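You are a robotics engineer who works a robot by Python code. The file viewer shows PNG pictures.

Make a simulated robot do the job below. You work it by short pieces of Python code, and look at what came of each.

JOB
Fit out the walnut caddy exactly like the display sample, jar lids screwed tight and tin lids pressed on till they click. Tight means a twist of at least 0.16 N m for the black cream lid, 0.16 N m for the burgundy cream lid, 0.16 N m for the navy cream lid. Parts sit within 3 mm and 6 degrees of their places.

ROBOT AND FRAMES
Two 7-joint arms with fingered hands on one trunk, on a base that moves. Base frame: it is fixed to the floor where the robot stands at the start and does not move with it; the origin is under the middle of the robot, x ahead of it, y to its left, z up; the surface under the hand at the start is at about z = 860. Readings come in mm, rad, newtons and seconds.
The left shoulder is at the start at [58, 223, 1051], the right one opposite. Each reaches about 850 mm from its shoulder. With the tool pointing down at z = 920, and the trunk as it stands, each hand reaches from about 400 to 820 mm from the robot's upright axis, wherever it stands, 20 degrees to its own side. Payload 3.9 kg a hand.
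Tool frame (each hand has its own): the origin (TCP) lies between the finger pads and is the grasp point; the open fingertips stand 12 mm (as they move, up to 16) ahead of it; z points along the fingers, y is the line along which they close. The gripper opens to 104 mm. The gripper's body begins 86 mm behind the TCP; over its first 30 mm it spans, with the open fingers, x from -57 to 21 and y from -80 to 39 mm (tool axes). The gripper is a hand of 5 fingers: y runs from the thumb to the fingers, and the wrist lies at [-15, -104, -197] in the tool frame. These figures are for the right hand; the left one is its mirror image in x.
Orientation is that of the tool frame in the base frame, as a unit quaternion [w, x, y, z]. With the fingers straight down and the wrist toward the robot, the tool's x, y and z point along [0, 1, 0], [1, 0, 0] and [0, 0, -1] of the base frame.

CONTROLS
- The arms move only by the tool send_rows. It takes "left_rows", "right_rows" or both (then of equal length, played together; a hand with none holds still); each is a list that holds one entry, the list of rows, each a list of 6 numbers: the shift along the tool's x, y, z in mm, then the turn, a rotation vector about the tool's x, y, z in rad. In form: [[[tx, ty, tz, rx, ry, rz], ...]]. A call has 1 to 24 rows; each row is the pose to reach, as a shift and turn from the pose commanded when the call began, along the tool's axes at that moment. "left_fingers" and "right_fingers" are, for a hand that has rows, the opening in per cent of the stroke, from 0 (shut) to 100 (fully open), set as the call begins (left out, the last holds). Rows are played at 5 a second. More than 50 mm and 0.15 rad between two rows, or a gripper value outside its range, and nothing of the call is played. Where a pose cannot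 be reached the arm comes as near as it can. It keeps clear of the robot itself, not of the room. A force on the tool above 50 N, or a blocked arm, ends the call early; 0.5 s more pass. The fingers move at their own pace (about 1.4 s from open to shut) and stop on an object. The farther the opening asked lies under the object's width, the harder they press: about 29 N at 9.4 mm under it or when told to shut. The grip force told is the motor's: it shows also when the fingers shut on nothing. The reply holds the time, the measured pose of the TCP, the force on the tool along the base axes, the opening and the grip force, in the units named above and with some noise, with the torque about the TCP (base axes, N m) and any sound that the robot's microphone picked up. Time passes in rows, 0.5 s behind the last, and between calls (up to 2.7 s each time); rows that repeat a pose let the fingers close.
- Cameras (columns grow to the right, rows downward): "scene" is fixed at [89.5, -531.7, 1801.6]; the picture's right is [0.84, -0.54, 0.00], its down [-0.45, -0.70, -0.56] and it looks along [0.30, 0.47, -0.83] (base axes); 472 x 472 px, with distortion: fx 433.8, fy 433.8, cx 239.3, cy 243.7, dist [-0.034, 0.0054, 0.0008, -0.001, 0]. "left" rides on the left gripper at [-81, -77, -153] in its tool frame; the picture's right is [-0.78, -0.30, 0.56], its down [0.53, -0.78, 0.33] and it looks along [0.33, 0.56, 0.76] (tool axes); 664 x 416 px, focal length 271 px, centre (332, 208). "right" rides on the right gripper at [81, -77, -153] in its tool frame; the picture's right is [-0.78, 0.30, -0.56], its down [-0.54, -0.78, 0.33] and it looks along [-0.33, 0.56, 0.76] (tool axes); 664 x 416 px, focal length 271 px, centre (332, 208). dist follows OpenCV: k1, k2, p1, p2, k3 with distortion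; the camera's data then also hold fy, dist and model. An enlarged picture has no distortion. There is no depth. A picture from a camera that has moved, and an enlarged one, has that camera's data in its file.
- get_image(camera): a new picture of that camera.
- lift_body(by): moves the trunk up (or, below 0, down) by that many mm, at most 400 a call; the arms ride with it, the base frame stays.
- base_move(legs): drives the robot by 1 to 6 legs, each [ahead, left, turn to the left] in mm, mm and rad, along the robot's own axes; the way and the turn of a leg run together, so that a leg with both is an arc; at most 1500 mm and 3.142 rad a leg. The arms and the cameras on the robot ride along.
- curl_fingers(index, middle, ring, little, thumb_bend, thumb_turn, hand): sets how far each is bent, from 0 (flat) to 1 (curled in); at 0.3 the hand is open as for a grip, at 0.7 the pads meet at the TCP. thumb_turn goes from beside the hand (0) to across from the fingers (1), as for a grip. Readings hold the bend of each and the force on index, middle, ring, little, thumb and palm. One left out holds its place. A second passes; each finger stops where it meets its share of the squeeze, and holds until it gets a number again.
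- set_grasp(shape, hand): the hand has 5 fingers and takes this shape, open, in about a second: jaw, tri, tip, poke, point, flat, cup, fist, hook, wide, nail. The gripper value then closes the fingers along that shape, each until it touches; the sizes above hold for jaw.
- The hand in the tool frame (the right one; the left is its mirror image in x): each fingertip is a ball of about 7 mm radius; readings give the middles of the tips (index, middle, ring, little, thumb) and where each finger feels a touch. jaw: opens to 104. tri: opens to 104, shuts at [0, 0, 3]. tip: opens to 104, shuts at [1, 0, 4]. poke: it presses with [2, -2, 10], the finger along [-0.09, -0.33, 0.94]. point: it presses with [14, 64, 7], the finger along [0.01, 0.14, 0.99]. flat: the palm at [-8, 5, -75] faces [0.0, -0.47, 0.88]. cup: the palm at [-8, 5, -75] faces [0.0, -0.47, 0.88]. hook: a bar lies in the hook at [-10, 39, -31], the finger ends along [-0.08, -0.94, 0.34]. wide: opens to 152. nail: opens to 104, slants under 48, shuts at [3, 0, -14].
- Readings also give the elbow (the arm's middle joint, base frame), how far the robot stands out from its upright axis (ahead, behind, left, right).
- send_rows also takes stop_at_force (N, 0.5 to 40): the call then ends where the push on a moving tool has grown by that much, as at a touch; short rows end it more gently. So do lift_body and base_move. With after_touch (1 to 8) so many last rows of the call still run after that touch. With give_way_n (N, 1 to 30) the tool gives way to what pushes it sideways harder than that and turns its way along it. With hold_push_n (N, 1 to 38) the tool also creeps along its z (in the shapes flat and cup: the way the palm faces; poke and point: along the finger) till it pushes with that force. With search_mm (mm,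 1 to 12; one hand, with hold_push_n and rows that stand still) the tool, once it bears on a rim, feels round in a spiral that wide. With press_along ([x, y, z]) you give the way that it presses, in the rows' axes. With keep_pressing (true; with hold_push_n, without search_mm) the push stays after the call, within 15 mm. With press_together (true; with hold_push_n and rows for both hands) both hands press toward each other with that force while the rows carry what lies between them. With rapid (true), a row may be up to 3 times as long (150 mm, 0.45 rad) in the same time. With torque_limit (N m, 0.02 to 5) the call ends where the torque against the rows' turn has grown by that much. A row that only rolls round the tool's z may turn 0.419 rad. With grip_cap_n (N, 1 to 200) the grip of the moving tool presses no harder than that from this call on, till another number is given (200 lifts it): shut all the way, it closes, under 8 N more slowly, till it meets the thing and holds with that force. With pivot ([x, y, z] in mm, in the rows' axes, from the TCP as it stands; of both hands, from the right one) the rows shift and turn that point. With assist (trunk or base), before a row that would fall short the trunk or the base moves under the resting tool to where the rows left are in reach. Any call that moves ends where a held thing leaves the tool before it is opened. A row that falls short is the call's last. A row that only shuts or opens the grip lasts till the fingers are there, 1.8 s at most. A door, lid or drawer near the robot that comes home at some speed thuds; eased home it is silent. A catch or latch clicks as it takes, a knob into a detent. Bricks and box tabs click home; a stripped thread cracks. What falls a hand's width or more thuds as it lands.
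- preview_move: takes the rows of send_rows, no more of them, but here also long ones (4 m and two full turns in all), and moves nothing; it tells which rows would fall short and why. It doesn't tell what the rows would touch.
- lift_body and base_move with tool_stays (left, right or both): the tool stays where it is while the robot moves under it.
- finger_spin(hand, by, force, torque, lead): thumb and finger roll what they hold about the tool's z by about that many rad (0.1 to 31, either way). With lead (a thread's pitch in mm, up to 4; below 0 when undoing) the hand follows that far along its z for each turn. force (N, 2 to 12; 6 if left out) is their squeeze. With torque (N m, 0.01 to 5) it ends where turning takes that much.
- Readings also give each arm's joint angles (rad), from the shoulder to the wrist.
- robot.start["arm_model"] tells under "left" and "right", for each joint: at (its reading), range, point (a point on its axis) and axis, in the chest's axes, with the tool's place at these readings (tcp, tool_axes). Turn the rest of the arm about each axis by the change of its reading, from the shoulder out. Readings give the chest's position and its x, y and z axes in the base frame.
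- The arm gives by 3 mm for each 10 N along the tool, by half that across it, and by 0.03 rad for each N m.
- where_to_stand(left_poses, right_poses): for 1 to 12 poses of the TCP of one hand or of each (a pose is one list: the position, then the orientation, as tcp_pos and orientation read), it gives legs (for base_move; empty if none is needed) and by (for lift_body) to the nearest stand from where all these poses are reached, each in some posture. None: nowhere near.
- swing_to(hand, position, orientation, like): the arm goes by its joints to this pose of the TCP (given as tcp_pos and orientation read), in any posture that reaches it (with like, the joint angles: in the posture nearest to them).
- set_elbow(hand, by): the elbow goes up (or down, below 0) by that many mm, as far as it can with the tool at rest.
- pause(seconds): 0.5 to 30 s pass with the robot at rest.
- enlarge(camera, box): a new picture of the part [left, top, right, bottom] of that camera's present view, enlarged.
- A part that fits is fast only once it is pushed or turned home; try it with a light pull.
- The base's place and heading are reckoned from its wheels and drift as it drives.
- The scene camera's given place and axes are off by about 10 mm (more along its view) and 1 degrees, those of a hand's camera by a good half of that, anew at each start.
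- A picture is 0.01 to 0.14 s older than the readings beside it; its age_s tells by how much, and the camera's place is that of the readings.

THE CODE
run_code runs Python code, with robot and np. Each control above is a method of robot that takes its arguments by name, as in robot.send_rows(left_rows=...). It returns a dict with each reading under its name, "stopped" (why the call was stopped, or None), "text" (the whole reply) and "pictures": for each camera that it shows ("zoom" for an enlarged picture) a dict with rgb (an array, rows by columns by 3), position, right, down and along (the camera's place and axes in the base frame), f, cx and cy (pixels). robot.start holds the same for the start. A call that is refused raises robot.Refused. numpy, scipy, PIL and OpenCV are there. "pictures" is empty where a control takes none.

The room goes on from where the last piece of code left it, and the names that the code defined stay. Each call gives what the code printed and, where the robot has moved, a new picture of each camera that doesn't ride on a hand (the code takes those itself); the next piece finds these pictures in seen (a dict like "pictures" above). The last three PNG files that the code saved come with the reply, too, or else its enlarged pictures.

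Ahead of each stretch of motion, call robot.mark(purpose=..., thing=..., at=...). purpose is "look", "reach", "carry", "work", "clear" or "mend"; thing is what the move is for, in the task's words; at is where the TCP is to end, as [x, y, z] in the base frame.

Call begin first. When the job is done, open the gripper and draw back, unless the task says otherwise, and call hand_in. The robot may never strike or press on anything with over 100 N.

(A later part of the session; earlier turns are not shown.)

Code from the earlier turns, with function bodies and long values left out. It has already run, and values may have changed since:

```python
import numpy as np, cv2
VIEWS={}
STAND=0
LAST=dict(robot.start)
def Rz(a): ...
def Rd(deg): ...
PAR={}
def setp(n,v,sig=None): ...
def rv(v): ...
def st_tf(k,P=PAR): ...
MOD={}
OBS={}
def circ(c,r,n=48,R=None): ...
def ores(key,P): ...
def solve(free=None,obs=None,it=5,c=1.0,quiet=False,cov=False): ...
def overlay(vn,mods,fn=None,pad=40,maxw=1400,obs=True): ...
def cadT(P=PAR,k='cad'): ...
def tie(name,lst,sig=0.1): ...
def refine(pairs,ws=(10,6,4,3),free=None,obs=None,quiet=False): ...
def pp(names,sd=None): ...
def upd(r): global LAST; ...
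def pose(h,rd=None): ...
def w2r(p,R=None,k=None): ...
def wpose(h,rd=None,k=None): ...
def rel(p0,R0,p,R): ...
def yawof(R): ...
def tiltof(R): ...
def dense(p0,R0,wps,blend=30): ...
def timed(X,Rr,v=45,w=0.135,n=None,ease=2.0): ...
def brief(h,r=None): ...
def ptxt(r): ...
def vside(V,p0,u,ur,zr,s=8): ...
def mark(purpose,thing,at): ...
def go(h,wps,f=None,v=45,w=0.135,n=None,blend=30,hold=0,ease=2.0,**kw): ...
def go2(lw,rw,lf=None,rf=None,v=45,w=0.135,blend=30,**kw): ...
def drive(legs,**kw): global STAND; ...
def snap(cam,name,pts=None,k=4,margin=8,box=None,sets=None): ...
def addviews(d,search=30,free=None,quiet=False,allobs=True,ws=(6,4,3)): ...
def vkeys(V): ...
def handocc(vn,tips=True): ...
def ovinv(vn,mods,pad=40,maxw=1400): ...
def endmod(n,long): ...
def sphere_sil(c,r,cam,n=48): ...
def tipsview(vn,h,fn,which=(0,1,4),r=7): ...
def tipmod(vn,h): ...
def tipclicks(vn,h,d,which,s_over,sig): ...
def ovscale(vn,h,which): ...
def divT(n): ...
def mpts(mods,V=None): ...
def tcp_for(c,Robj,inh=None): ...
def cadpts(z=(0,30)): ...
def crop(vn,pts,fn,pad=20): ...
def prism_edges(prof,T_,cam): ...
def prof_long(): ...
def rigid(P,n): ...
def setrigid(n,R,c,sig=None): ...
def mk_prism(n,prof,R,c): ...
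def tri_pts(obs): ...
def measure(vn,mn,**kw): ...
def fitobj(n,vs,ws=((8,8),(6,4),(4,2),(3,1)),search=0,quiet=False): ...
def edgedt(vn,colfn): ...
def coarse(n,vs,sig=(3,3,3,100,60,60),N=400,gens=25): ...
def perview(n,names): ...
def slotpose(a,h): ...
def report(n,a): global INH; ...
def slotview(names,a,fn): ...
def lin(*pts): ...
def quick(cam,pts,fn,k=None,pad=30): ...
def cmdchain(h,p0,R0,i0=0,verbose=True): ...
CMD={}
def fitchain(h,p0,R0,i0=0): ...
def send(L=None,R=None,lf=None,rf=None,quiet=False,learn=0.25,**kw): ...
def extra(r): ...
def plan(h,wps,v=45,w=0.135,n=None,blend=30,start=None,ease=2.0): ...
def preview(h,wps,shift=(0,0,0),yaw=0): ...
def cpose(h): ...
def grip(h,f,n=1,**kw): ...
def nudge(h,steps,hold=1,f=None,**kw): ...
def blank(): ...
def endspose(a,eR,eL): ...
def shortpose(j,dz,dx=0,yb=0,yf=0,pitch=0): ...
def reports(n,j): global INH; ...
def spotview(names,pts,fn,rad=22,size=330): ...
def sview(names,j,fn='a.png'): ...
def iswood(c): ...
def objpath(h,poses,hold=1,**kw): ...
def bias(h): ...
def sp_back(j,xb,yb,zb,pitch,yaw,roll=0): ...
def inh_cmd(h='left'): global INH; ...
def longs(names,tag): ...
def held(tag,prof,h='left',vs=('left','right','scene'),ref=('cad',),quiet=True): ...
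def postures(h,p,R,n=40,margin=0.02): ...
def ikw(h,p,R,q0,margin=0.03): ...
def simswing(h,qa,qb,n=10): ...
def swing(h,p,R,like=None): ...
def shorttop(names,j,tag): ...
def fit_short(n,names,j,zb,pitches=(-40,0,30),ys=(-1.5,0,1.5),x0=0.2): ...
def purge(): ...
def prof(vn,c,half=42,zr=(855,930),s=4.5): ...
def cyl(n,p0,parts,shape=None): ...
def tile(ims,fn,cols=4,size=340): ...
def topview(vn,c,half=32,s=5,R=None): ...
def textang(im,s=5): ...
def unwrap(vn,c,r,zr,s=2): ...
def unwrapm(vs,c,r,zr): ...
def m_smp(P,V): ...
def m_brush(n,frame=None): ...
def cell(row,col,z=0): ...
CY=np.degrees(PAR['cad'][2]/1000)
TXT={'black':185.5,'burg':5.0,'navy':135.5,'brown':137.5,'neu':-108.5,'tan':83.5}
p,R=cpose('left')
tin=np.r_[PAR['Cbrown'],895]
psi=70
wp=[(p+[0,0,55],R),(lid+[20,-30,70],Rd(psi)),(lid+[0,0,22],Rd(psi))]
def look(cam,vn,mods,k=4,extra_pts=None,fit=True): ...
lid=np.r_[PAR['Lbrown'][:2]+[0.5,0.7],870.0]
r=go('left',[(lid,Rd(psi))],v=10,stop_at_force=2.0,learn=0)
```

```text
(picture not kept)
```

```python
def Rg(deg,a=-0.025): return Rd(deg)@rv([a,0,0])
p,R=cpose('left'); r=go('left',[(p+[0,0,-1.1],R@rv([-0.025,0,0]))],learn=0)
r=grip('left',0,n=2,grip_cap_n=12); print(r['left_fingertips'])
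def lidmod(n,c,R,rk,kind,r_out=29.5,hgt=10):
    """ring of a lid with free tilt"""
    setp(n,np.r_[c,0,0],[1e3,1e3,1e3,60,60])
    MOD[n]=([n],lambda P,V:circ(P[n][:3],P[rk][0],60,rv([P[n][3]/1000,P[n][4]/1000,0])),kind)
look('left','l45',['Lblack']); lidmod('Hb45',PAR['Lbrown'],None,'rk_tl','bright'); snap('left','l45',mpts(['Lbrown','Lblack'])); handocc('l45')
sd=fitobj('Hb45',['l45'],search=10); pp(['Hb45','Lbrown'],sd); overlay('l45',['Hb45'],'a.png',pad=250,maxw=800)
```

```text
| left_touch: [-, -, -, -, [-4.4, -48.0, 10.9]]
left t=143.8 p=[403.12  82.44 873.1 ] yaw=69.82 tilt=[ 18.3 -11.4] F=[0.3, 0.4, 3.0] M=[-0.11, 0.06, 0.01] w=71.1 gf=0.1 ff=[0.0, 0.1, 0.0, 0.0, 2.3, 0.1] q=[2.29, 0.76, -2.17, 2.32, 1.43, -1.75, 2.66]
   rows 1 meas-cmd [ 0.39 -0.04  2.49] [-5.2 -2.8 -3.3]
  | left_mean force: [-0.28, -0.52, 2.27]
  | left_touch: [[-7.6, 24.9, 4.2], [8.1, 25.9, 4.3], -, -, [-0.3, -33.6, 4.8]]
left t=145.7 p=[403.12  82.14 873.1 ] yaw=69.82 tilt=[ 16.3 -11. ] F=[-0.8, -0.8, 2.4] M=[-0.13, 0.05, -0.02] w=51.0 gf=12.1 ff=[5.5, 5.6, 0.1, 0.0, 13.1, 0.1] q=[2.29, 0.76, -2.17, 2.32, 1.43, -1.75, 2.66]
   rows 2 meas-cmd [ 0.39 -0.34  2.49] [-7.2 -2.4 -3.3]
[[-9.4, 30.6, 4.1], [7.7, 30.5, 4.6], [24.9, -7.1, -62.0], [35.7, -7.3, -66.6], [0.3, -37.7, 2.7]]
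l45 [-1.1  0.7 -0.2  0.3  0.8  0.9] ['Lblack n24 m0.21']
l45/Hb45 n50 m0.13
Hb45 [401.13  81.46 867.61  16.44   4.52] +-[0.1  0.2  0.35 5.82 6.41]
Lbrown [401.98  81.11 870.29]
at 146 s; pictures: scene, a.png
```

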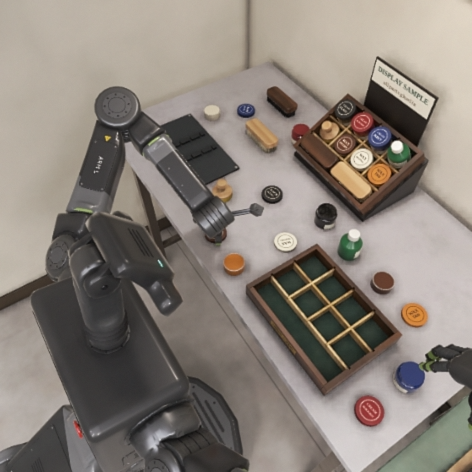

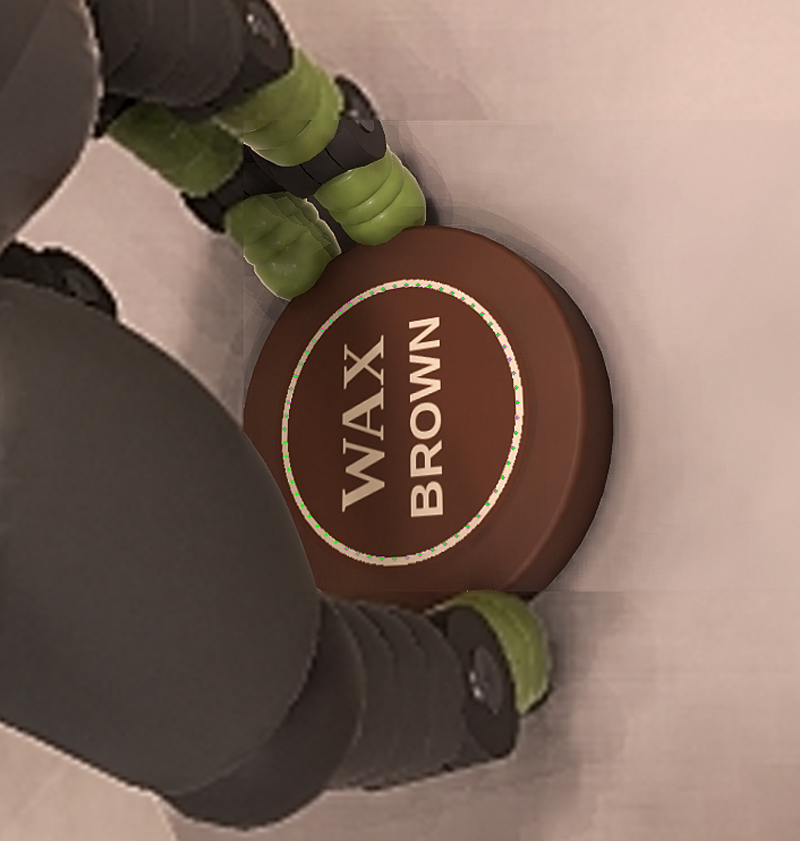

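```python
p,R=wpose('left'); c_=np.r_[PAR['Lbrown'][:2],870.8]; c_[:2]=(p+R@[-0.3,-3.0,0])[:2]
INH=(R.T@(c_-p),R.T@Rz(np.radians(TXT['brown']))); print(INH[0])
tin=np.r_[PAR['Cbrown'],883.7]; yw=TXT['brown']-psi-32
tp,tR=tcp_for(tin+[0,0,10+6],Rz(np.radians(yw))); mark('carry','brown wax lid',tp-[0,0,12])
p,R=cpose('left')
r=go('left',[(p+[0,0,55],R),((510,-150,950),Rd(5)),(tp+[-25,0,35],tR),(tp+[0,0,15],tR),(tp,tR)],v=42,blend=35,hold=1); print(r['left_fingertips'])
def heldlid(tag,h,rk,kind,ref,base,cams=None):
    p,R=wpose(h); c=p+R@INH[0]; n='HL'+tag; lidmod(n,c,None,rk,kind); names=[]
    for cam in cams or (h,'scene'):
        vn=cam[0]+tag; X=np.r_[circ(c,34,24)[0],circ(c-[0,0,35],34,24)[0]]
        if cam=='scene': snap(cam,vn,X,k=6)
        else: look(cam,vn,ref,extra_pts=X,k=4 if cam==h else 6)
        names.append(vn)
    return n,names
n,names=heldlid('46','left','rk_tl','bright',['cad','Ltan'],'Cbrown',cams=('left','scene','right'))
sd=fitobj(n,names[:1],search=25); pp([n,'Cbrown'],sd)
tile([overlay(v,[n,'Cbrown'],pad=60) for v in names],'a.png',3,460)
```

```text
[-0.289 -3.043  2.244]
  | left_touch: [[-7.6, 24.7, 3.8], [7.4, 25.9, 3.2], -, -, [0.6, -31.3, 3.7]]
left t=150.0 p=[ 663.8  -277.62  902.  ] yaw=-32.39 tilt=[-11.1 -13. ] F=[1.3, -1.3, -0.4] M=[0.02, 0.01, -0.03] w=50.8 gf=12.2 ff=[5.3, 6.2, 0.0, 0.0, 11.5, 0.1] q=[1.91, 0.01, -1.75, 0.99, 1.52, -0.91, 0.5]
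   rows 19 meas-cmd [-1.31 -0.69 -0.  ] [ 3.1  0.7 -3.6]
[[-9.4, 30.6, 4.1], [7.7, 30.5, 4.6], [25.0, -4.5, -66.2], [37.0, -6.0, -70.3], [1.1, -38.5, 3.5]]
l46 [ 1.8 -0.7  1.  -0.7 -1.4 -1.6] ['cad n48 m0.38', 'Ltan n60 m0.33']
r46 [-0.8  0.8 -0.5 -0.5  0.2  1.4] ['cad n208 m0.17', 'Ltan n20 m0.25']
l46/HL46 n49 m0.11
HL46 [ 661.79 -276.68  902.84    6.6    -7.32] +-[0.22 0.06 0.36 6.45 5.57]
Cbrown [ 662.41 -275.59]
at 150 s; pictures: scene, a.png
```

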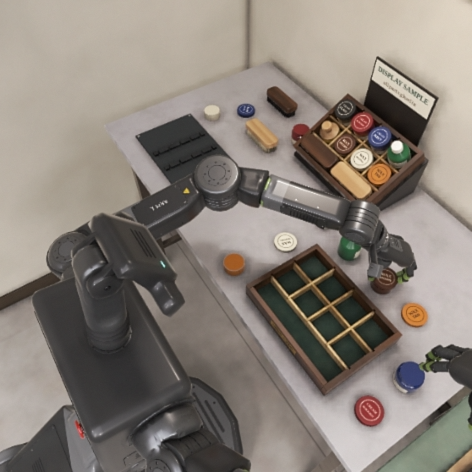

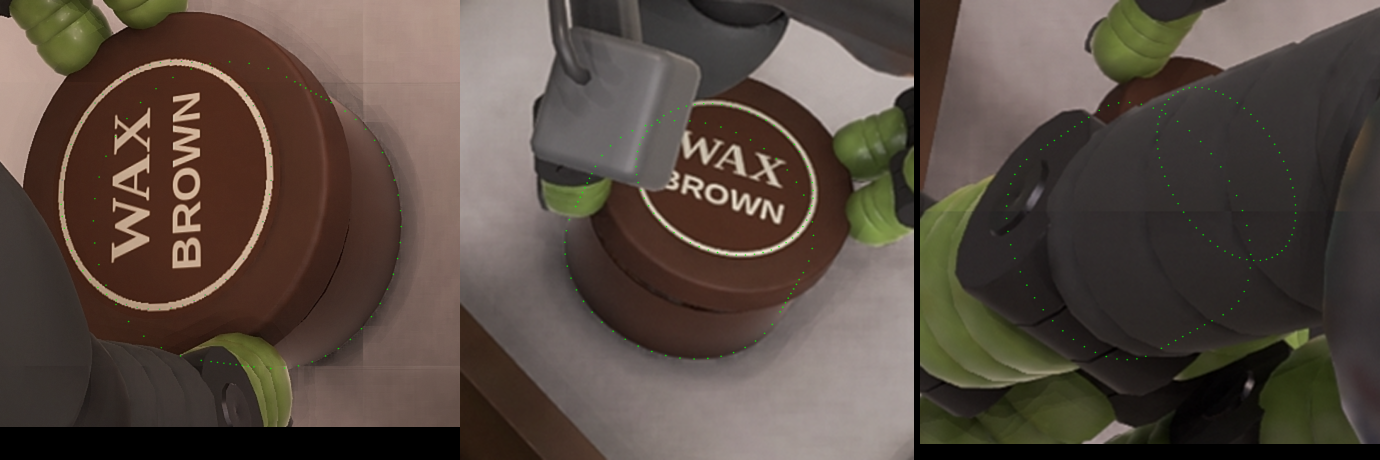

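```python
sd=fitobj(n,names[:2],search=0,ws=((5,3),(3,1))); pp([n],sd)
for m,vs in(('Tbrown',['s2','l1','r0','r1','l4','l16']),('Ttan',['s2','r0','r31'])):
    PAR[m][:]=np.r_[PAR['C'+m[1:]],883.7]; pl=[(v,m) for v in vs]
    for w,sg in((8,2.0),(5,1.6),(4,1.4)):
        for v in vs: measure(v,m,w=w,sig=sg,thr=2)
        sd=solve(free=[m,'rk_t'],obs=pl,it=4,c=1.5,quiet=w!=4)
    pp([m,'rk_t','C'+m[1:]],sd)
    for k in pl: OBS.pop(k,None)
blank()
```

```text
l46/HL46 n49 m0.18; s46/HL46 n51 m0.66
HL46 [ 661.72 -276.69  903.03    7.95   -6.15] +-[0.19 0.06 0.3  5.89 4.76]
s2/Tbrown n60 m0.18; l1/Tbrown n60 m0.46; r0/Tbrown n60 m0.12; r1/Tbrown n60 m0.19; l4/Tbrown n58 m0.39; l16/Tbrown n60 m0.36
Tbrown [ 663.27 -275.49  884.18] +-[0.07 0.03 0.07]
rk_t [25.68] +-[0.02]
Cbrown [ 662.41 -275.59] 
s2/Ttan n60 m0.22; r0/Ttan n36 m0.61; r31/Ttan n32 m0.43
Ttan [387.47 -34.04 884.48] +-[0.05 0.09 0.1 ]
rk_t [25.83] +-[0.04]
Ctan [387.45 -34.69]
at 150 s; pictures: a.png
```

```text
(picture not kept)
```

```python
def shift(h,steps,hold=0,f=None,**kw):
    """world-axis offsets (dx,dy,dz[,rx,ry,rz mrad]) from the commanded pose, about the TCP"""
    p,R=CMD[h]; Rs=st_tf(STAND)[0].T; s=[]
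    for d in steps:
        d=np.r_[d,np.zeros(6-len(d))]; s.append((p+Rs@d[:3],rv(Rs@d[3:]/1000)@R))
    s+=[s[-1]]*hold; kw.setdefault('learn',0)
    return send(L=s,lf=f,**kw) if h=='left' else send(R=s,rf=f,**kw)
mark('work','brown wax lid',wpose('left')[0]+[1.5,1.2,-15])
p46=wpose('left')[0]; lid46=PAR[n].copy()
r=shift('left',lin(([1.3,1.1,-4,-7,6,0],2),([1.3,1.1,-18,-7,6,0],5)),stop_at_force=5); print(wpose('left')[0]-p46)
n,names=heldlid('47','left','rk_tl','bright',['cad','Ltan'],'Cbrown'); PAR[n][:3]=lid46[:3]+wpose('left')[0]-p46
sd=fitobj(n,names,search=20); pp([n,'Tbrown'],sd); tile([overlay(v,[n,'Cbrown'],pad=60) for v in names],'a.png',2,460)
```

```text
STOPPED: stopped in row 7 (left hand): the force on the tool changed by as much as was asked; the commanded pose now lies on the row's line, as far along as the tool got
  | left_touch: [[-9.5, 24.5, 3.5], [7.7, 25.7, 4.1], -, -, [0.5, -33.2, 4.4]]
  | stopped in row 7 (left hand): the force on the tool changed by as much as was asked; the commanded pose now lies on the row's line, as far along as the tool got
left t=152.0 p=[ 666.7  -276.02  892.9 ] yaw=-32.39 tilt=[-19.5  -6.1] F=[-0.5, -0.5, 2.6] M=[0.0, 0.03, 0.01] w=51.1 gf=12.2 ff=[6.4, 5.5, 0.0, 0.1, 12.0, 0.1] q=[1.88, 0.02, -1.75, 0.98, 1.51, -0.9, 0.5]
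   rows 7 meas-cmd [ 0.29 -0.19  8.9 ] [ 1.7  1.5 -3.8]
[ 2.901  1.598 -9.1  ]
l47 [ 0.8 -1.4  0.4 -1.6 -0.9 -1.2] ['cad n46 m0.43', 'Ltan n60 m0.43']
l47/HL47 n50 m0.25; s47/HL47 n48 m0.08
HL47 [ 664.74 -273.97  890.9  -109.86   61.75] +-[0.19 0.06 0.3  5.2  3.91]
Tbrown [ 663.27 -275.49  884.18]
at 152 s; pictures: scene, a.png
```

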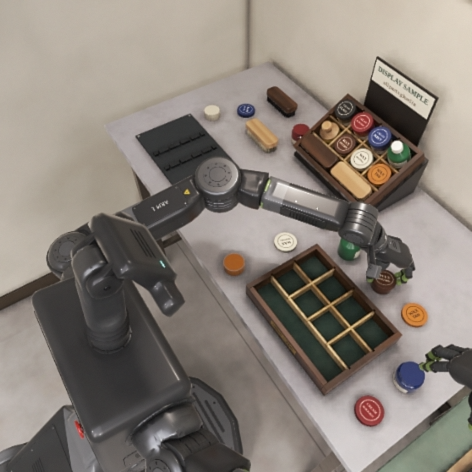

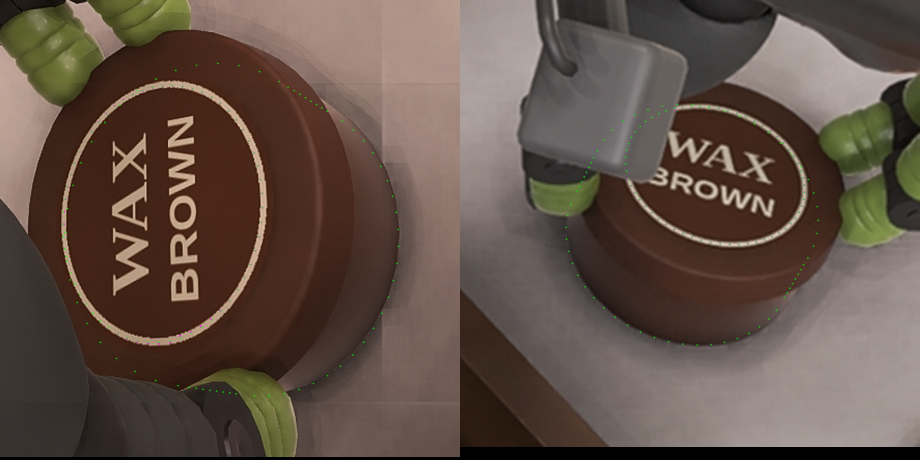

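```python
import inspect
brief('left'); print(cpose('left')[0], yawof(cpose('left')[1]), tiltof(cpose('left')[1]))
print({k:v for k,v in LAST.items() if k.startswith('left')})
print([k for k in PAR if not k.startswith('v_')])
print(list(VIEWS.keys())[-15:])
```

```text
left t=152.0 p=[ 666.7  -276.02  892.9 ] yaw=-32.39 tilt=[-19.5  -6.1] F=[-0.5, -0.5, 2.6] M=[0.0, 0.03, 0.01] w=51.1 gf=12.2 ff=[6.4, 5.5, 0.0, 0.1, 12.0, 0.1] q=[1.88, 0.02, -1.75, 0.98, 1.51, -0.9, 0.5]
[ 666.777 -275.944  892.12 ] -32.17196144394989 [-21.179  -7.661]
{'left_tcp_pos': [667.1, -276.0, 892.9], 'left_orientation': [0.01, 0.876, 0.482, -0.002], 'left_force': [-0.5, -0.5, 2.6], 'left_ft_torque': [0.0, 0.03, 0.01], 'left_gripper_width': 51.1, 'left_finger_force': 12.2, 'left_shape': 'tri', 'left_bend': [0.53, 0.52, 1.0, 1.0, 0.49, 1.0], 'left_finger forces': [6.4, 5.5, 0.0, 0.1, 12.0, 0.1], 'left_fingertips': [[-9.7, 29.2, 3.9], [9.2, 30.2, 4.1], [25.0, -4.5, -66.2], [37.0, -6.0, -70.3], [1.1, -38.5, 3.5]], 'left_joint angles': [1.881, 0.016, -1.751, 0.984, 1.51, -0.897, 0.497], 'left_elbow': [391.3, 34.6, 1105.6], "left joints allow a turn about the tool's z of": [0.698, -1.047], 'left_mean force': [-0.28, -0.52, 2.27], 'left_touch': [[-9.5, 24.5, 3.5], [7.7, 25.7, 4.1], None, None, [0.5, -33.2, 4.4]]}
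['c_scene', 'c_left', 'c_right', 'st0', 'pBL', 'pBR', 'pblack', 'pneu', 'ptan', 'pbt', 'pcap', 'psc', 'pbj', 'pdaub', 'ptt', 'pnj', 'cad', 'cads', 'dls', 'dss', 'pd1', 'pd2', 'pd3', 'Lblack', 'rk_jl', 'Lneu', 'rk_tl', 'Ltan', 'Lbrown', 'Lburg', 'Tbrown', 'rk_t', 'Ttan', 'D1', 'D2', 'st1', 'S1', 'S2', 'S3', 'Lnavy', 'H4', 'H5', 'H6', 'H7', 'H8', 'H9', 'H10', 'H11', 'H12', 'H13', 'H14', 'D2b', 'H16', 'H17', 'H18', 'H19', 'H20', 'H21', 'H22', 'H23', 'H24', 'H25', 'H26', 'G3_26', 'G4_26', 'G3_22', 'G4_22', 'G3_25', 'G4_25', 'H27', 'G3_27', 'G4_27', 'H28', 'G3_28', 'G4_28', 'H29', 'G3_29', 'G4_29', 'H30', 'G3_30', 'G4_30', 'H31', 'H32', 'G3_32', 'G4_32', 'H33', 'H34', 'G3_34', 'G4_34', 'H35', 'H36', 'T1_36', 'H37', 'H38', 'G3_38', 'G4_38', 'H39', 'H40', 'G3_40', 'G4_40', 'H41', 'H42', 'H43', 'T0_43', 'jneck', 'jbody', 'tin', 'jlid', 'tlid', 'Jblack', 'Jnavy', 'Jburg', 'Cbrown', 'Ctan', 'Cneu', 'Oblack', 'Oburg', 'Onavy', 'Oneu', 'Otan', 'Obrown', 'bcap', 'bbody', 'Bot', 'dknob', 'dbase', 'Dau', 'smp', 'smp_black', 'smp_burg', 'smp_navy', 'smp_brown', 'smp_neu', 'smp_tan', 'brs', 'Bdark', 'Blight', 'smp_bd', 'smp_bl', 'Hb45', 'HL46', 'HL47']
['r41', 's41', 'l42', 'r42', 's42', 'l43', 'r43', 's43', 'l44', 'l45', 'l46', 's46', 'r46', 'l47', 's47']
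at 152 s; pictures: none, as the robot has not moved
```

```python
c=np.array([663.3,-275.5,884.])
X=np.r_[circ(c+[0,0,12],45,24)[0],circ(c-[0,0,25],45,24)[0]]
quick('left',X,'a.png',k=4); quick('scene',X,'b.png',k=6); quick('right',X,'c.png',k=6)
pp(['HL47','Tbrown','rk_t','rk_tl','tin','tlid','Obrown'])
```

```text
HL47 [ 664.74 -273.97  890.9  -109.86   61.75] 
Tbrown [ 663.27 -275.49  884.18] 
rk_t [25.83] 
rk_tl [20.14] 
tin [ 26.06 861.31 883.52] 
tlid [ 29.51 860.12 869.48] 
Obrown [401.97  81.06]
at 152 s; pictures: a.png, b.png, c.png
```

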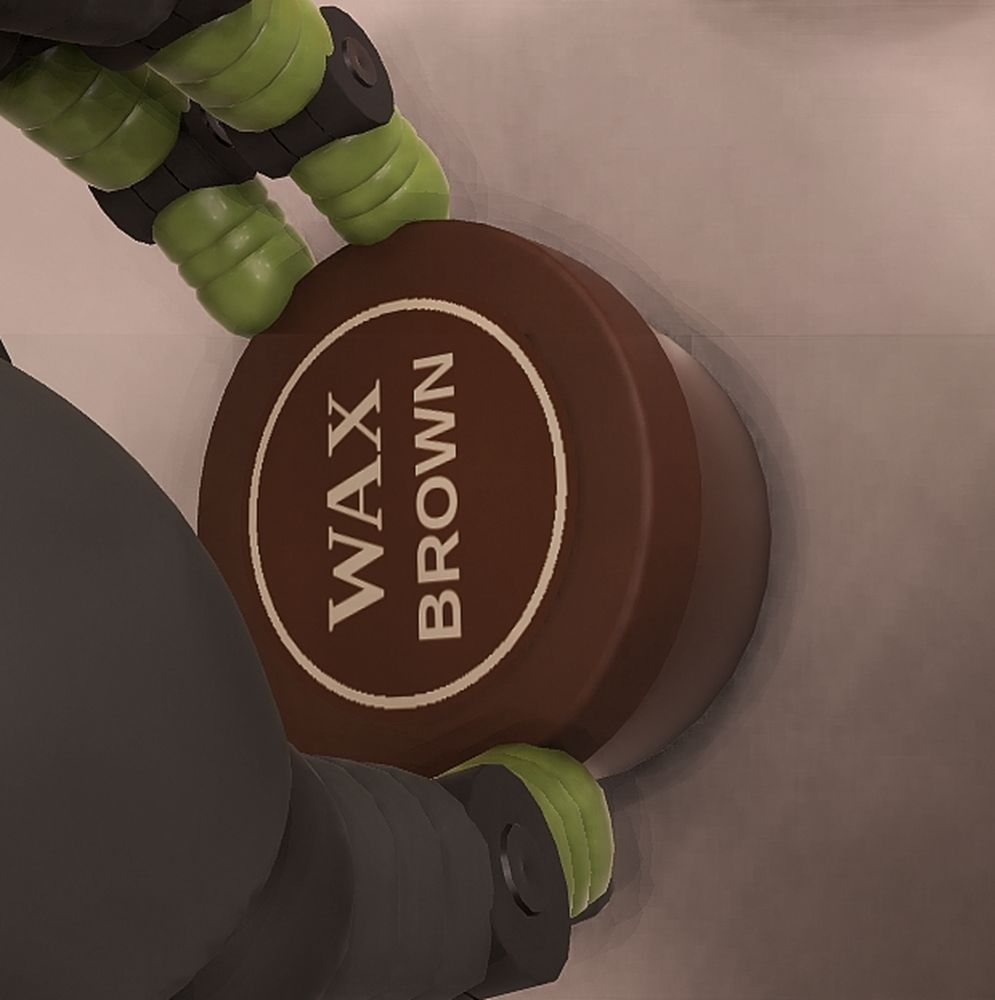

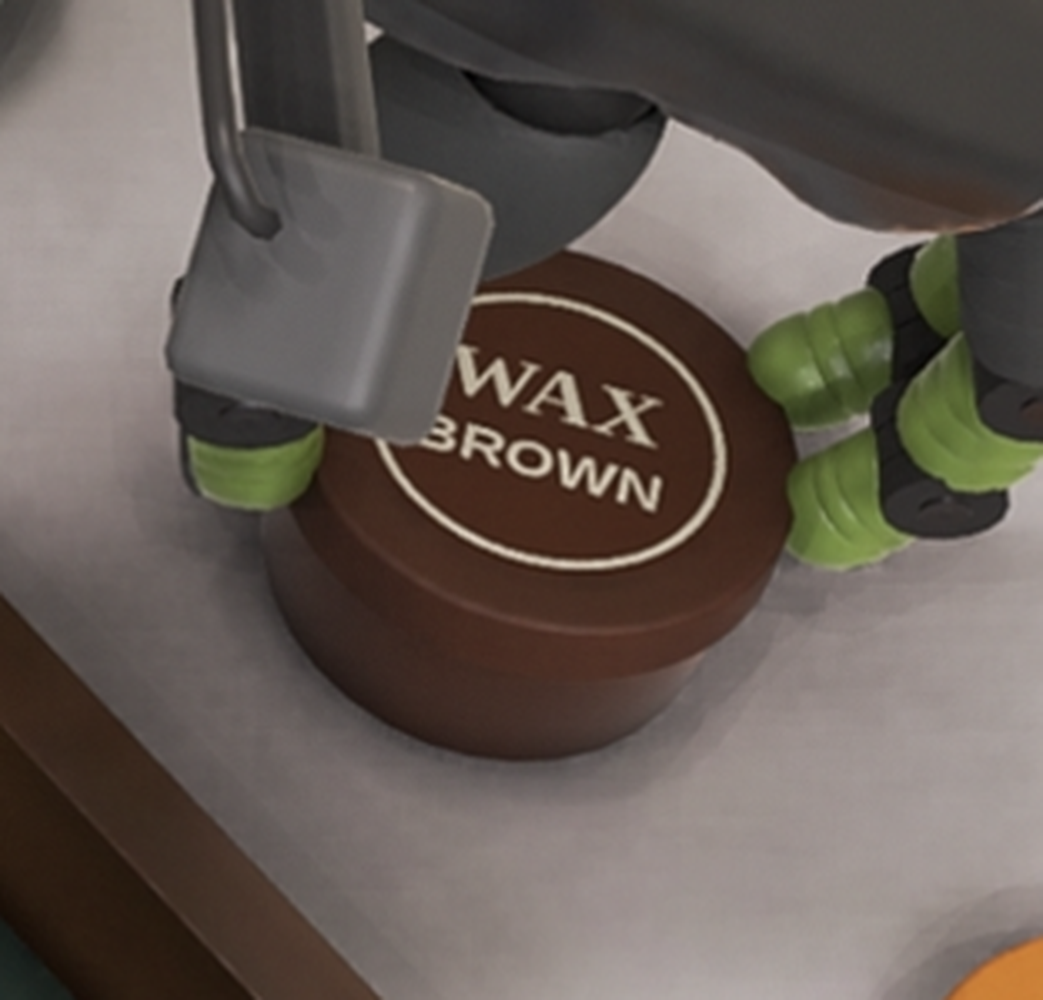

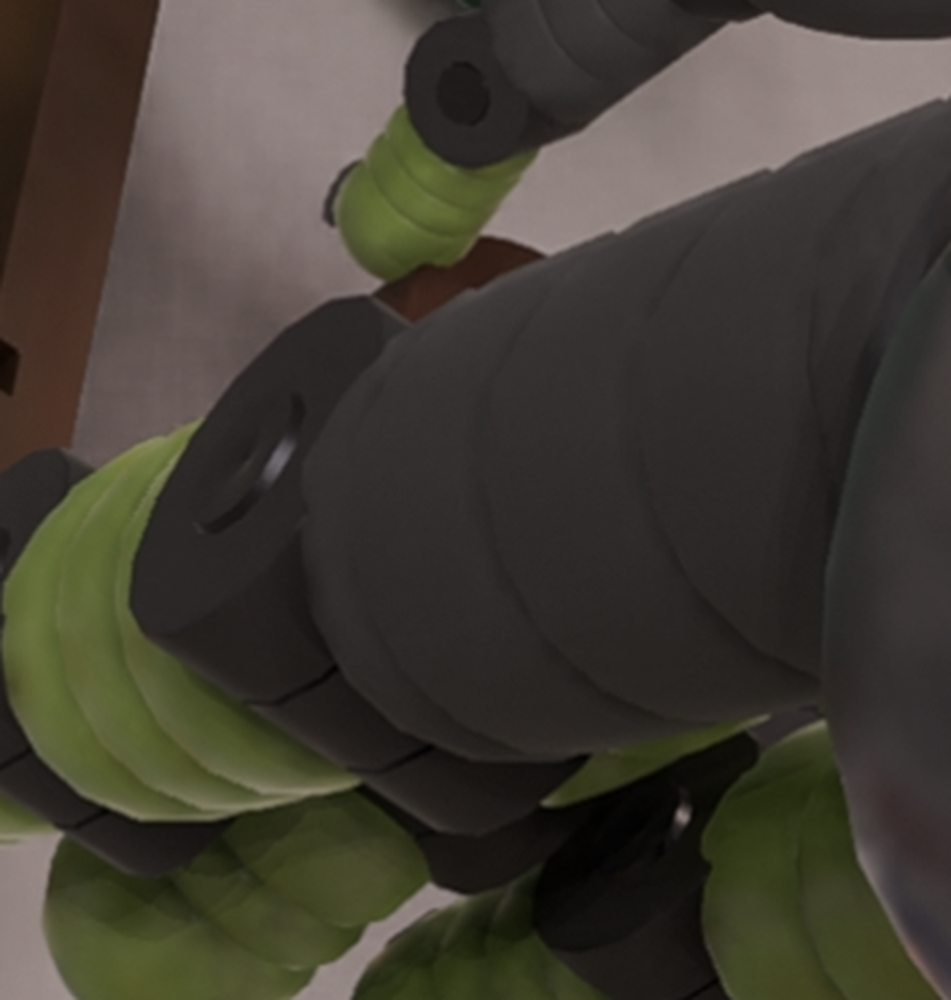

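```python
mark('work','brown wax tin lid',[665.8,-277.6,890])
r=shift('left',lin(([-1.0,-1.7,0],4)),hold=2,hold_push_n=4)
n,vs=heldlid('48','left','rk_tl','bright',['cad','Ltan'],None,cams=('left','scene'))
PAR[n][:3]=[663.5,-275.5,889.5]
sd=fitobj(n,vs,search=20); pp([n],sd)
tile([overlay(v,[n],pad=200) for v in vs],'a.png',cols=2,size=600)
```

```text
| left_mean force: [0.87, 0.25, 3.1]
  | left_touch: [[-9.8, 25.0, 3.3], [8.3, 24.6, 4.1], -, -, [-0.2, -31.9, 4.4]]
left t=153.3 p=[ 664.7  -278.52  890.4 ] yaw=-32.39 tilt=[-19.5  -6.1] F=[0.9, -0.2, 3.5] M=[0.04, 0.03, -0.04] w=50.9 gf=12.1 ff=[6.4, 5.9, 0.1, 0.0, 12.2, 0.0] q=[1.88, 0.02, -1.75, 1.0, 1.5, -0.89, 0.51]
   rows 6 meas-cmd [-1.08 -0.87 -1.72] [ 1.7  1.5 -3.8]
l48 [ 1.3  0.2 -0.2 -0.1 -0.7 -1.1] ['cad n46 m0.51', 'Ltan n60 m0.41']
l48/HL48 n49 m0.19; s48/HL48 n49 m0.24
HL48 [ 663.61 -276.28  887.02   -3.54  -12.06] +-[0.2  0.06 0.32 5.92 4.71]
at 153 s; pictures: scene, a.png
```

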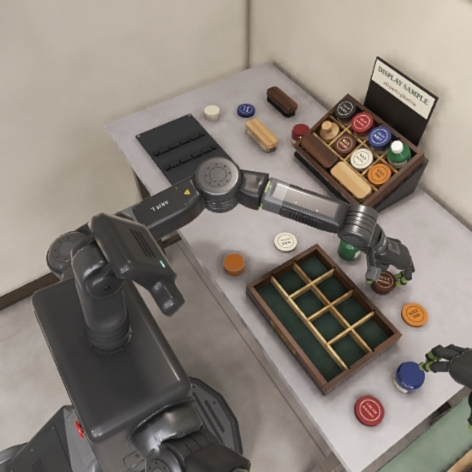

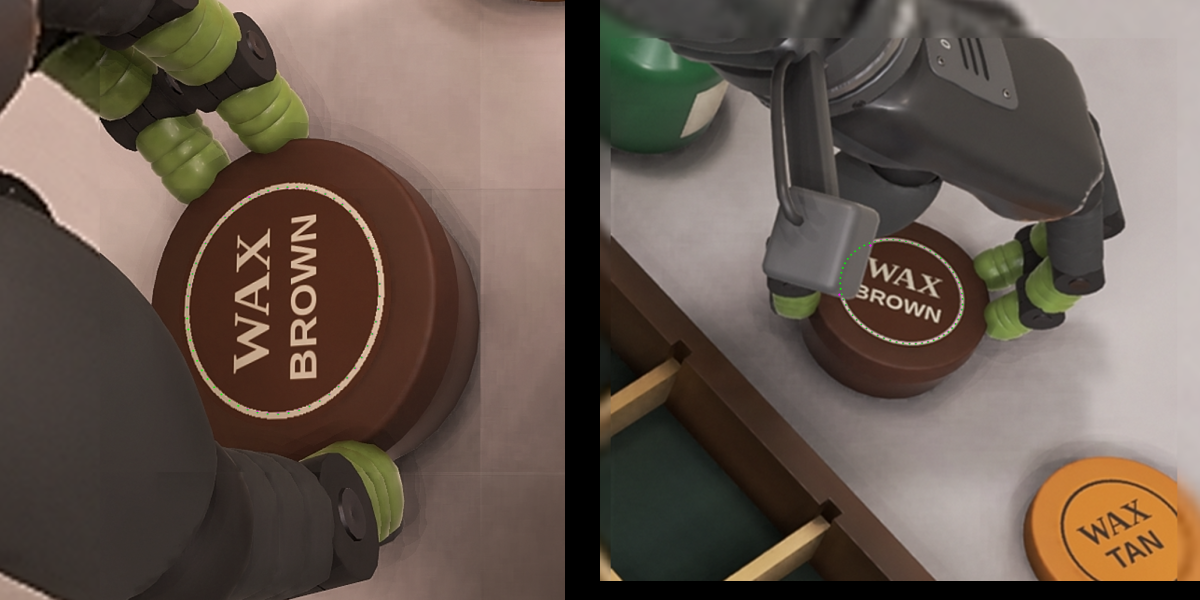

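```python
mark('work','brown wax tin lid',[664.7,-278.5,888])
r=send(L=[CMD['left']]*6,lf=0,hold_push_n=20,grip_cap_n=22)
print(r['text'])
```

```text
| left_mean force: [0.1, 1.6, 12.46]
  | left_touch: [[-8.1, 25.3, 3.2], [8.7, 25.3, 2.9], -, -, [0.1, -33.5, 3.5]]
  | heard: snap
left t=154.8 p=[ 665.3  -278.42  883.  ] yaw=-32.13 tilt=[-23.5 -15.3] F=[-0.1, 2.2, 18.2] M=[0.0, 0.03, -0.06] w=48.3 gf=21.9 ff=[12.1, 11.0, 0.1, 0.0, 23.6, 0.0] q=[1.86, 0.01, -1.75, 0.99, 1.48, -0.88, 0.51]
   rows 6 meas-cmd [ 0.73  0.14 -6.47] [-2.4 -7.6  0.8]
time: 154.8
left_tcp_pos: [665.7, -278.4, 883.0]
left_orientation: [0.014, 0.875, 0.484, 0.001]
left_force: [-0.1, 2.2, 18.2]
left_mean force: [0.1, 1.6, 12.46]
left_ft_torque: [0.0, 0.03, -0.06]
left_gripper_width: 48.3
left_finger_force: 21.9
left_shape: tri
left_bend: [0.54, 0.54, 1.0, 1.0, 0.51, 1.0]
left_finger forces: [12.1, 11.0, 0.1, 0.0, 23.6, 0.0]
left_fingertips: [[-7.3, 29.2, 2.5], [8.9, 29.2, 2.7], [25.0, -4.5, -66.2], [37.0, -6.0, -70.3], [-0.2, -37.2, 2.9]]
left_touch: [[-8.1, 25.3, 3.2], [8.7, 25.3, 2.9], -, -, [0.1, -33.5, 3.5]]
left_joint angles: [1.862, 0.012, -1.754, 0.986, 1.484, -0.878, 0.513]
left_elbow: [390.0, 30.3, 1095.7]
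right_tcp_pos: [499.0, -547.6, 1044.9]
right_orientation: [0.0, 0.047, 0.999, 0.003]
right_force: [0.4, 1.0, 0.2]
right_mean force: [0.14, -0.18, -0.02]
right_ft_torque: [-0.01, 0.0, 0.01]
right_gripper_width: 103.5
right_finger_force: 0.1
right_shape: jaw
right_bend: [0.3, 0.3, 0.3, 0.3, 0.3, 0.97]
right_finger forces: [0.1, 0.0, 0.0, 0.0, 0.0, 0.0]
right_fingertips: [[5.4, 57.3, 3.3], [-11.8, 59.0, 3.6], [-27.8, 58.7, 0.3], [-42.7, 56.9, -18.9], [-0.2, -59.2, 1.6]]
right_joint angles: [-0.569, 2.159, 0.817, 1.23, 2.611, -1.562, -1.328]
right_elbow: [205.9, -666.3, 1193.6]
left joints allow a turn about the tool's z of: [0.698, -1.047]
trunk travel left (down, up): [-181.0, 210.0]
robot x, y, heading: [11.2, -181.2, -0.0]
stands out: [718.0, 422.0, 279.0, 563.0]
chest position: [26.6, -179.3, 1062.9]
chest axes: [[0.9874, 0.0018, -0.158], [-0.0016, 1.0, 0.0014], [0.158, -0.0012, 0.9874]]
heard: snap
at 155 s; pictures: scene
```

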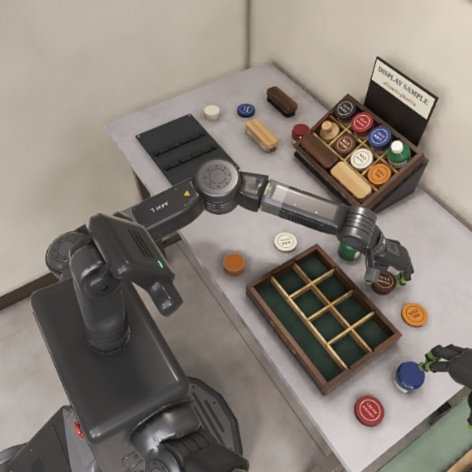

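```python
n,vs=heldlid('49','left','rk_tl','bright',['cad','Ltan'],None,cams=('left','scene'))
PAR[n][:3]=[663.6,-276.2,886.5]
sd=fitobj(n,vs,search=20); pp([n],sd)
im=topview('l49',PAR[n][:3]); print('text axis',textang(im))
tile([overlay(v,[n],pad=200) for v in vs]+[im],'a.png',cols=3,size=500)
print(INH)
```

```text
l49 [ 0.3 -0.3  0.7 -0.3 -0.1  0.4] ['cad n46 m0.43', 'Ltan n60 m0.40']
l49/HL49 n42 m0.13; s49/HL49 n47 m0.23
HL49 [ 663.93 -276.43  885.92    3.13   -1.98] +-[0.21 0.05 0.33 6.16 4.86]
text axis 36.5
(array([-0.289, -3.043,  2.244]), array([[ 0.925,  0.38 , -0.005],
       [ 0.38 , -0.925,  0.019],
       [ 0.003, -0.019, -1.   ]]))
at 155 s; pictures: a.png
```

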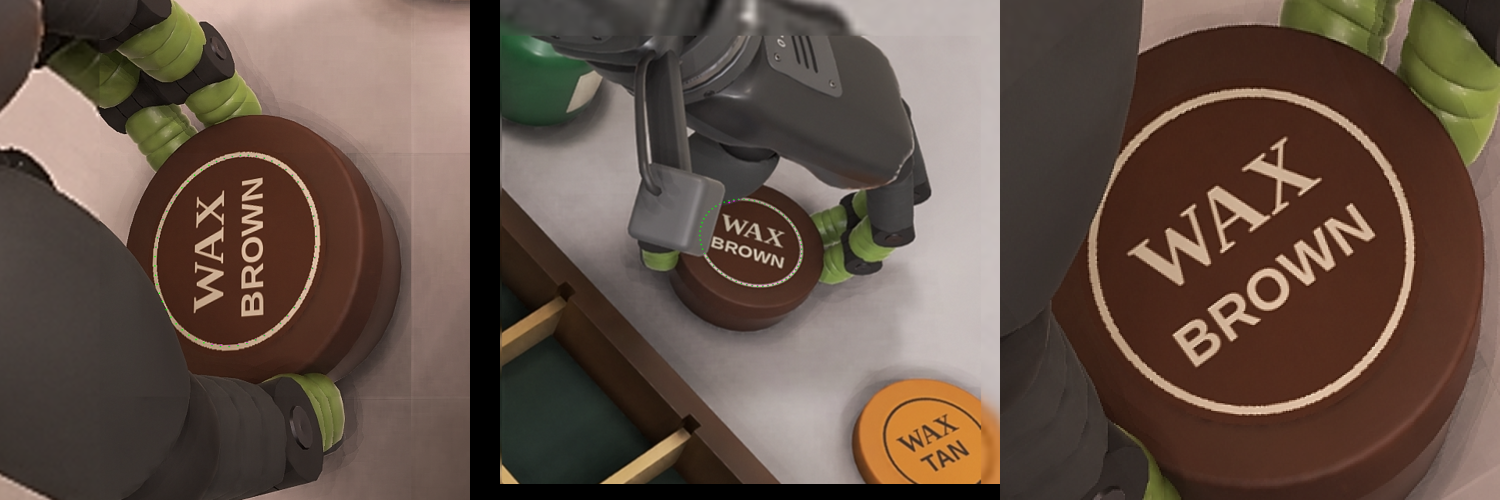

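```python
p,R=wpose('left'); c=PAR['HL49'][:3].copy()
INH=(R.T@(c-p),R.T@Rz(np.radians(36.5)))
print(INH[0])
tgt=cell(1,1); print(tgt, CY)
Ro=Rz(CY) if abs(CY)<0.1 else Rz(np.radians(CY))
ph,Rh=tcp_for([tgt[0],tgt[1],902+25.5],Ro)
w1=tcp_for([c[0]-3,c[1]+1,945],Rz(np.radians(34)))
w2=tcp_for([tgt[0]+20,tgt[1]-5,950],Rz(CY+0.05))
print(ph,yawof(Rh),tiltof(Rh))
print(ptxt(preview('left',[w1,w2,(ph,Rh),(ph-[0,0,22],Rh)])))
```

```text
[ 0.924 -2.145 -2.982]
[ 474.21  -225.209  903.823] 0.8415232545245384
[ 474.161 -227.627  924.584] -67.7876591411997 [-28.041   1.3  ]
every row is in reach
at 155 s; pictures: scene
```

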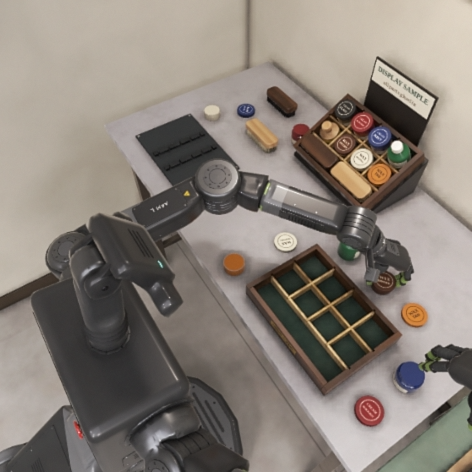

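```python
w2=tcp_for([tgt[0]+20,tgt[1]-5,950],Rz(np.radians(CY+3)))
mark('carry','brown wax tin',ph-[0,0,18])
r=go('left',[w1,w2,(ph+[0,0,3],Rh)],hold=1,learn=0)
n,vs=heldlid('50','left','rk_tl','bright',['cad'],None,cams=('left','scene'))
sd=fitobj(n,vs,search=20); pp([n],sd)
im=topview('l50',PAR[n][:3]); print('text axis',textang(im))
tile([overlay(v,[n],pad=250) for v in vs]+[im],'a.png',cols=3,size=500)
```

```text
| left_touch: [[-8.3, 26.3, 3.0], [7.9, 24.9, 3.3], -, -, [0.1, -32.4, 3.1]]
left t=157.0 p=[ 472.43 -228.3   920.9 ] yaw=-67.88 tilt=[-26.7   0.9] F=[0.0, 0.2, -0.9] M=[0.02, 0.0, 0.04] w=46.3 gf=22.4 ff=[11.4, 10.2, 0.0, 0.0, 21.3, 0.0] q=[1.93, 0.45, -1.62, 1.82, 1.63, -0.9, 0.22]
   rows 9 meas-cmd [-1.73 -0.67 -6.68] [ 1.4 -0.4 -1.6]
l50 [ 0.6  0.4 -0.5  1.4 -1.3  0. ] ['cad n113 m0.24']
l50/HL50 n38 m0.35; s50/HL50 n60 m0.08
HL50 [ 472.37 -226.52  923.81   14.85    7.71] +-[0.08 0.05 0.13 6.26 3.96]
text axis 0.0
at 157 s; pictures: scene, a.png
```

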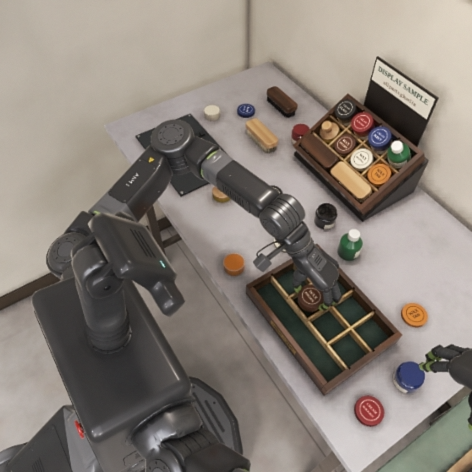

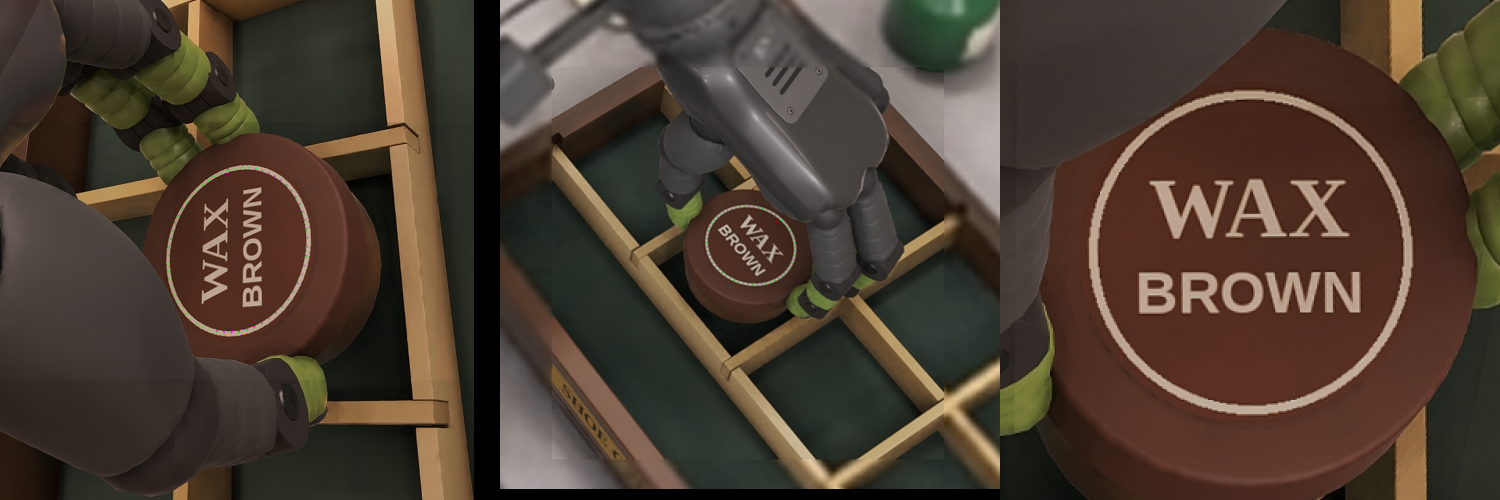

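```python
r=shift('left',lin(([1.7,1.2,-6,-6,-5,10],2),([1.7,1.2,-16,-10,-7,14],3)),hold=1,stop_at_force=3)
n,vs=heldlid('51','left','rk_tl','bright',['cad'],None,cams=('left','scene'))
sd=fitobj(n,vs,search=20); pp([n],sd); print(PAR[n][:2]-tgt[:2])
tile([overlay(v,[n],pad=250) for v in vs],'a.png',cols=2,size=700)
```

```text
STOPPED: stopped in row 6 (left hand): the force on the tool changed by as much as was asked; the commanded pose now lies on the row's line, as far along as the tool got
  | left_touch: [[-8.9, 26.4, 2.8], [8.3, 25.4, 2.9], -, -, [0.0, -31.3, 3.2]]
  | stopped in row 6 (left hand): the force on the tool changed by as much as was asked; the commanded pose now lies on the row's line, as far along as the tool got
left t=158.8 p=[ 474.63 -227.3   907.  ] yaw=-67.29 tilt=[-37.7  -5.5] F=[-1.5, -0.3, 0.1] M=[0.01, -0.01, 0.0] w=46.3 gf=21.5 ff=[11.7, 10.3, 0.0, 0.0, 22.1, 0.1] q=[1.9, 0.47, -1.64, 1.83, 1.58, -0.87, 0.24]
   rows 6 meas-cmd [ 0.5  -0.17  1.83] [ 0.4  0.5 -5.3]
l51 [ 0.4 -0.7 -0.6  0.2  0.2  0.5] ['cad n117 m0.29']
l51/HL51 n42 m0.32; s51/HL51 n60 m0.20
HL51 [ 474.52 -224.83  909.44    5.95    2.12] +-[0.08 0.04 0.12 5.49 3.83]
[0.315 0.378]
at 159 s; pictures: scene, a.png
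```

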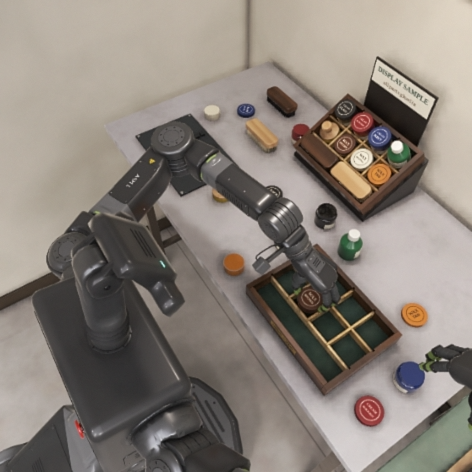

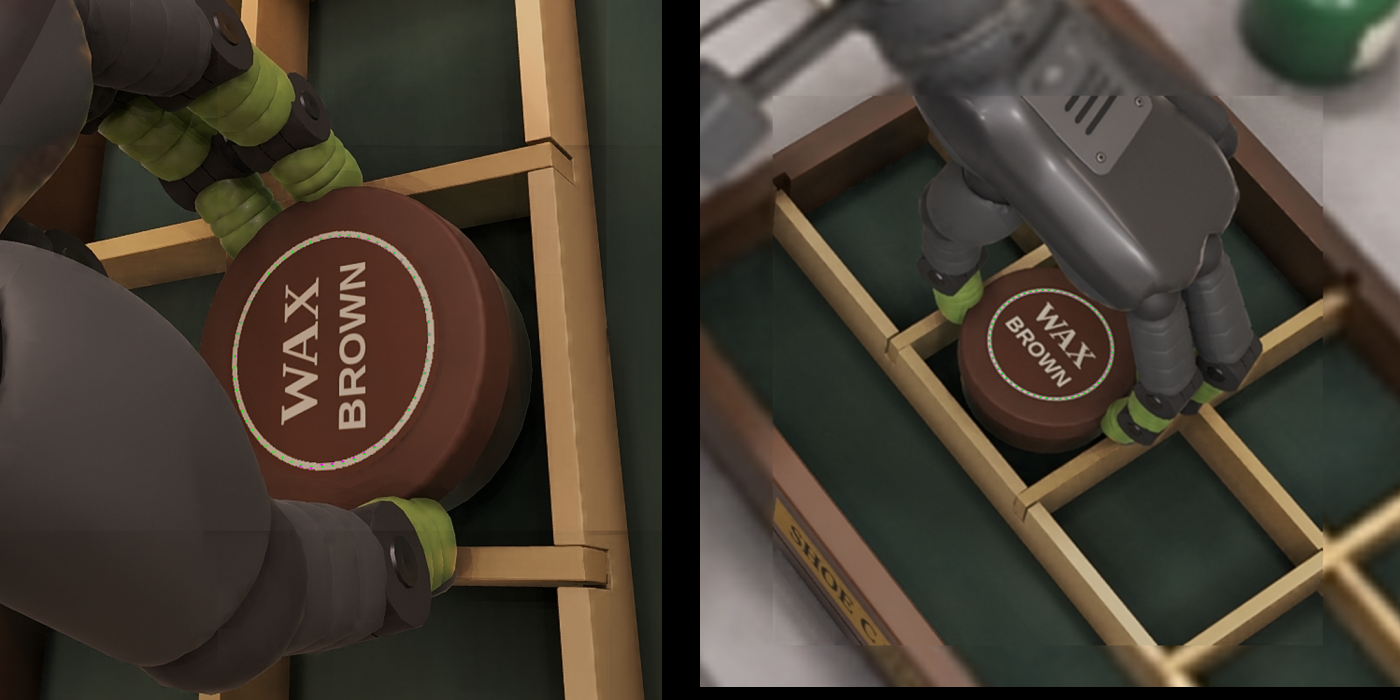

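```python
mark('clear','brown wax tin',cpose('left')[0]+[0,0,1])
r=shift('left',lin(([0,0,0.8],1)),hold=1,f=60)
n,vs=heldlid('52','left','rk_tl','bright',['cad'],None,cams=('left','scene'))
PAR[n][:3]=[tgt[0],tgt[1],897.5]
sd=fitobj(n,vs,search=25); pp([n],sd); print(PAR[n][:2]-tgt[:2])
im=topview('s52',PAR[n][:3]); print('text axis',textang(im))
tile([overlay(v,[n],pad=250) for v in vs],'a.png',cols=2,size=700)
```

```text
left t=160.5 p=[ 476.13 -227.3   908.5 ] yaw=-67.43 tilt=[-36.1  -3.1] F=[0.2, 1.0, 0.8] M=[-0.06, 0.02, 0.0] w=63.4 gf=0.2 ff=[0.1, 0.0, 0.0, 0.1, 0.0, 0.0] q=[1.9, 0.47, -1.64, 1.83, 1.58, -0.87, 0.23]
   rows 2 meas-cmd [ 1.27 -0.04  0.73] [ 2.   2.8 -7.7]
l52 [ 1.1  0.2  0.2  0.1 -1.1  1. ] ['cad n117 m0.31']
l52/HL52 n60 m0.29; s52/HL52 n60 m0.09
HL52 [ 474.66 -225.15  899.62    5.75    8.95] +-[0.07 0.04 0.12 4.81 3.5 ]
[0.451 0.057]
text axis 178.5
at 161 s; pictures: scene, a.png
```

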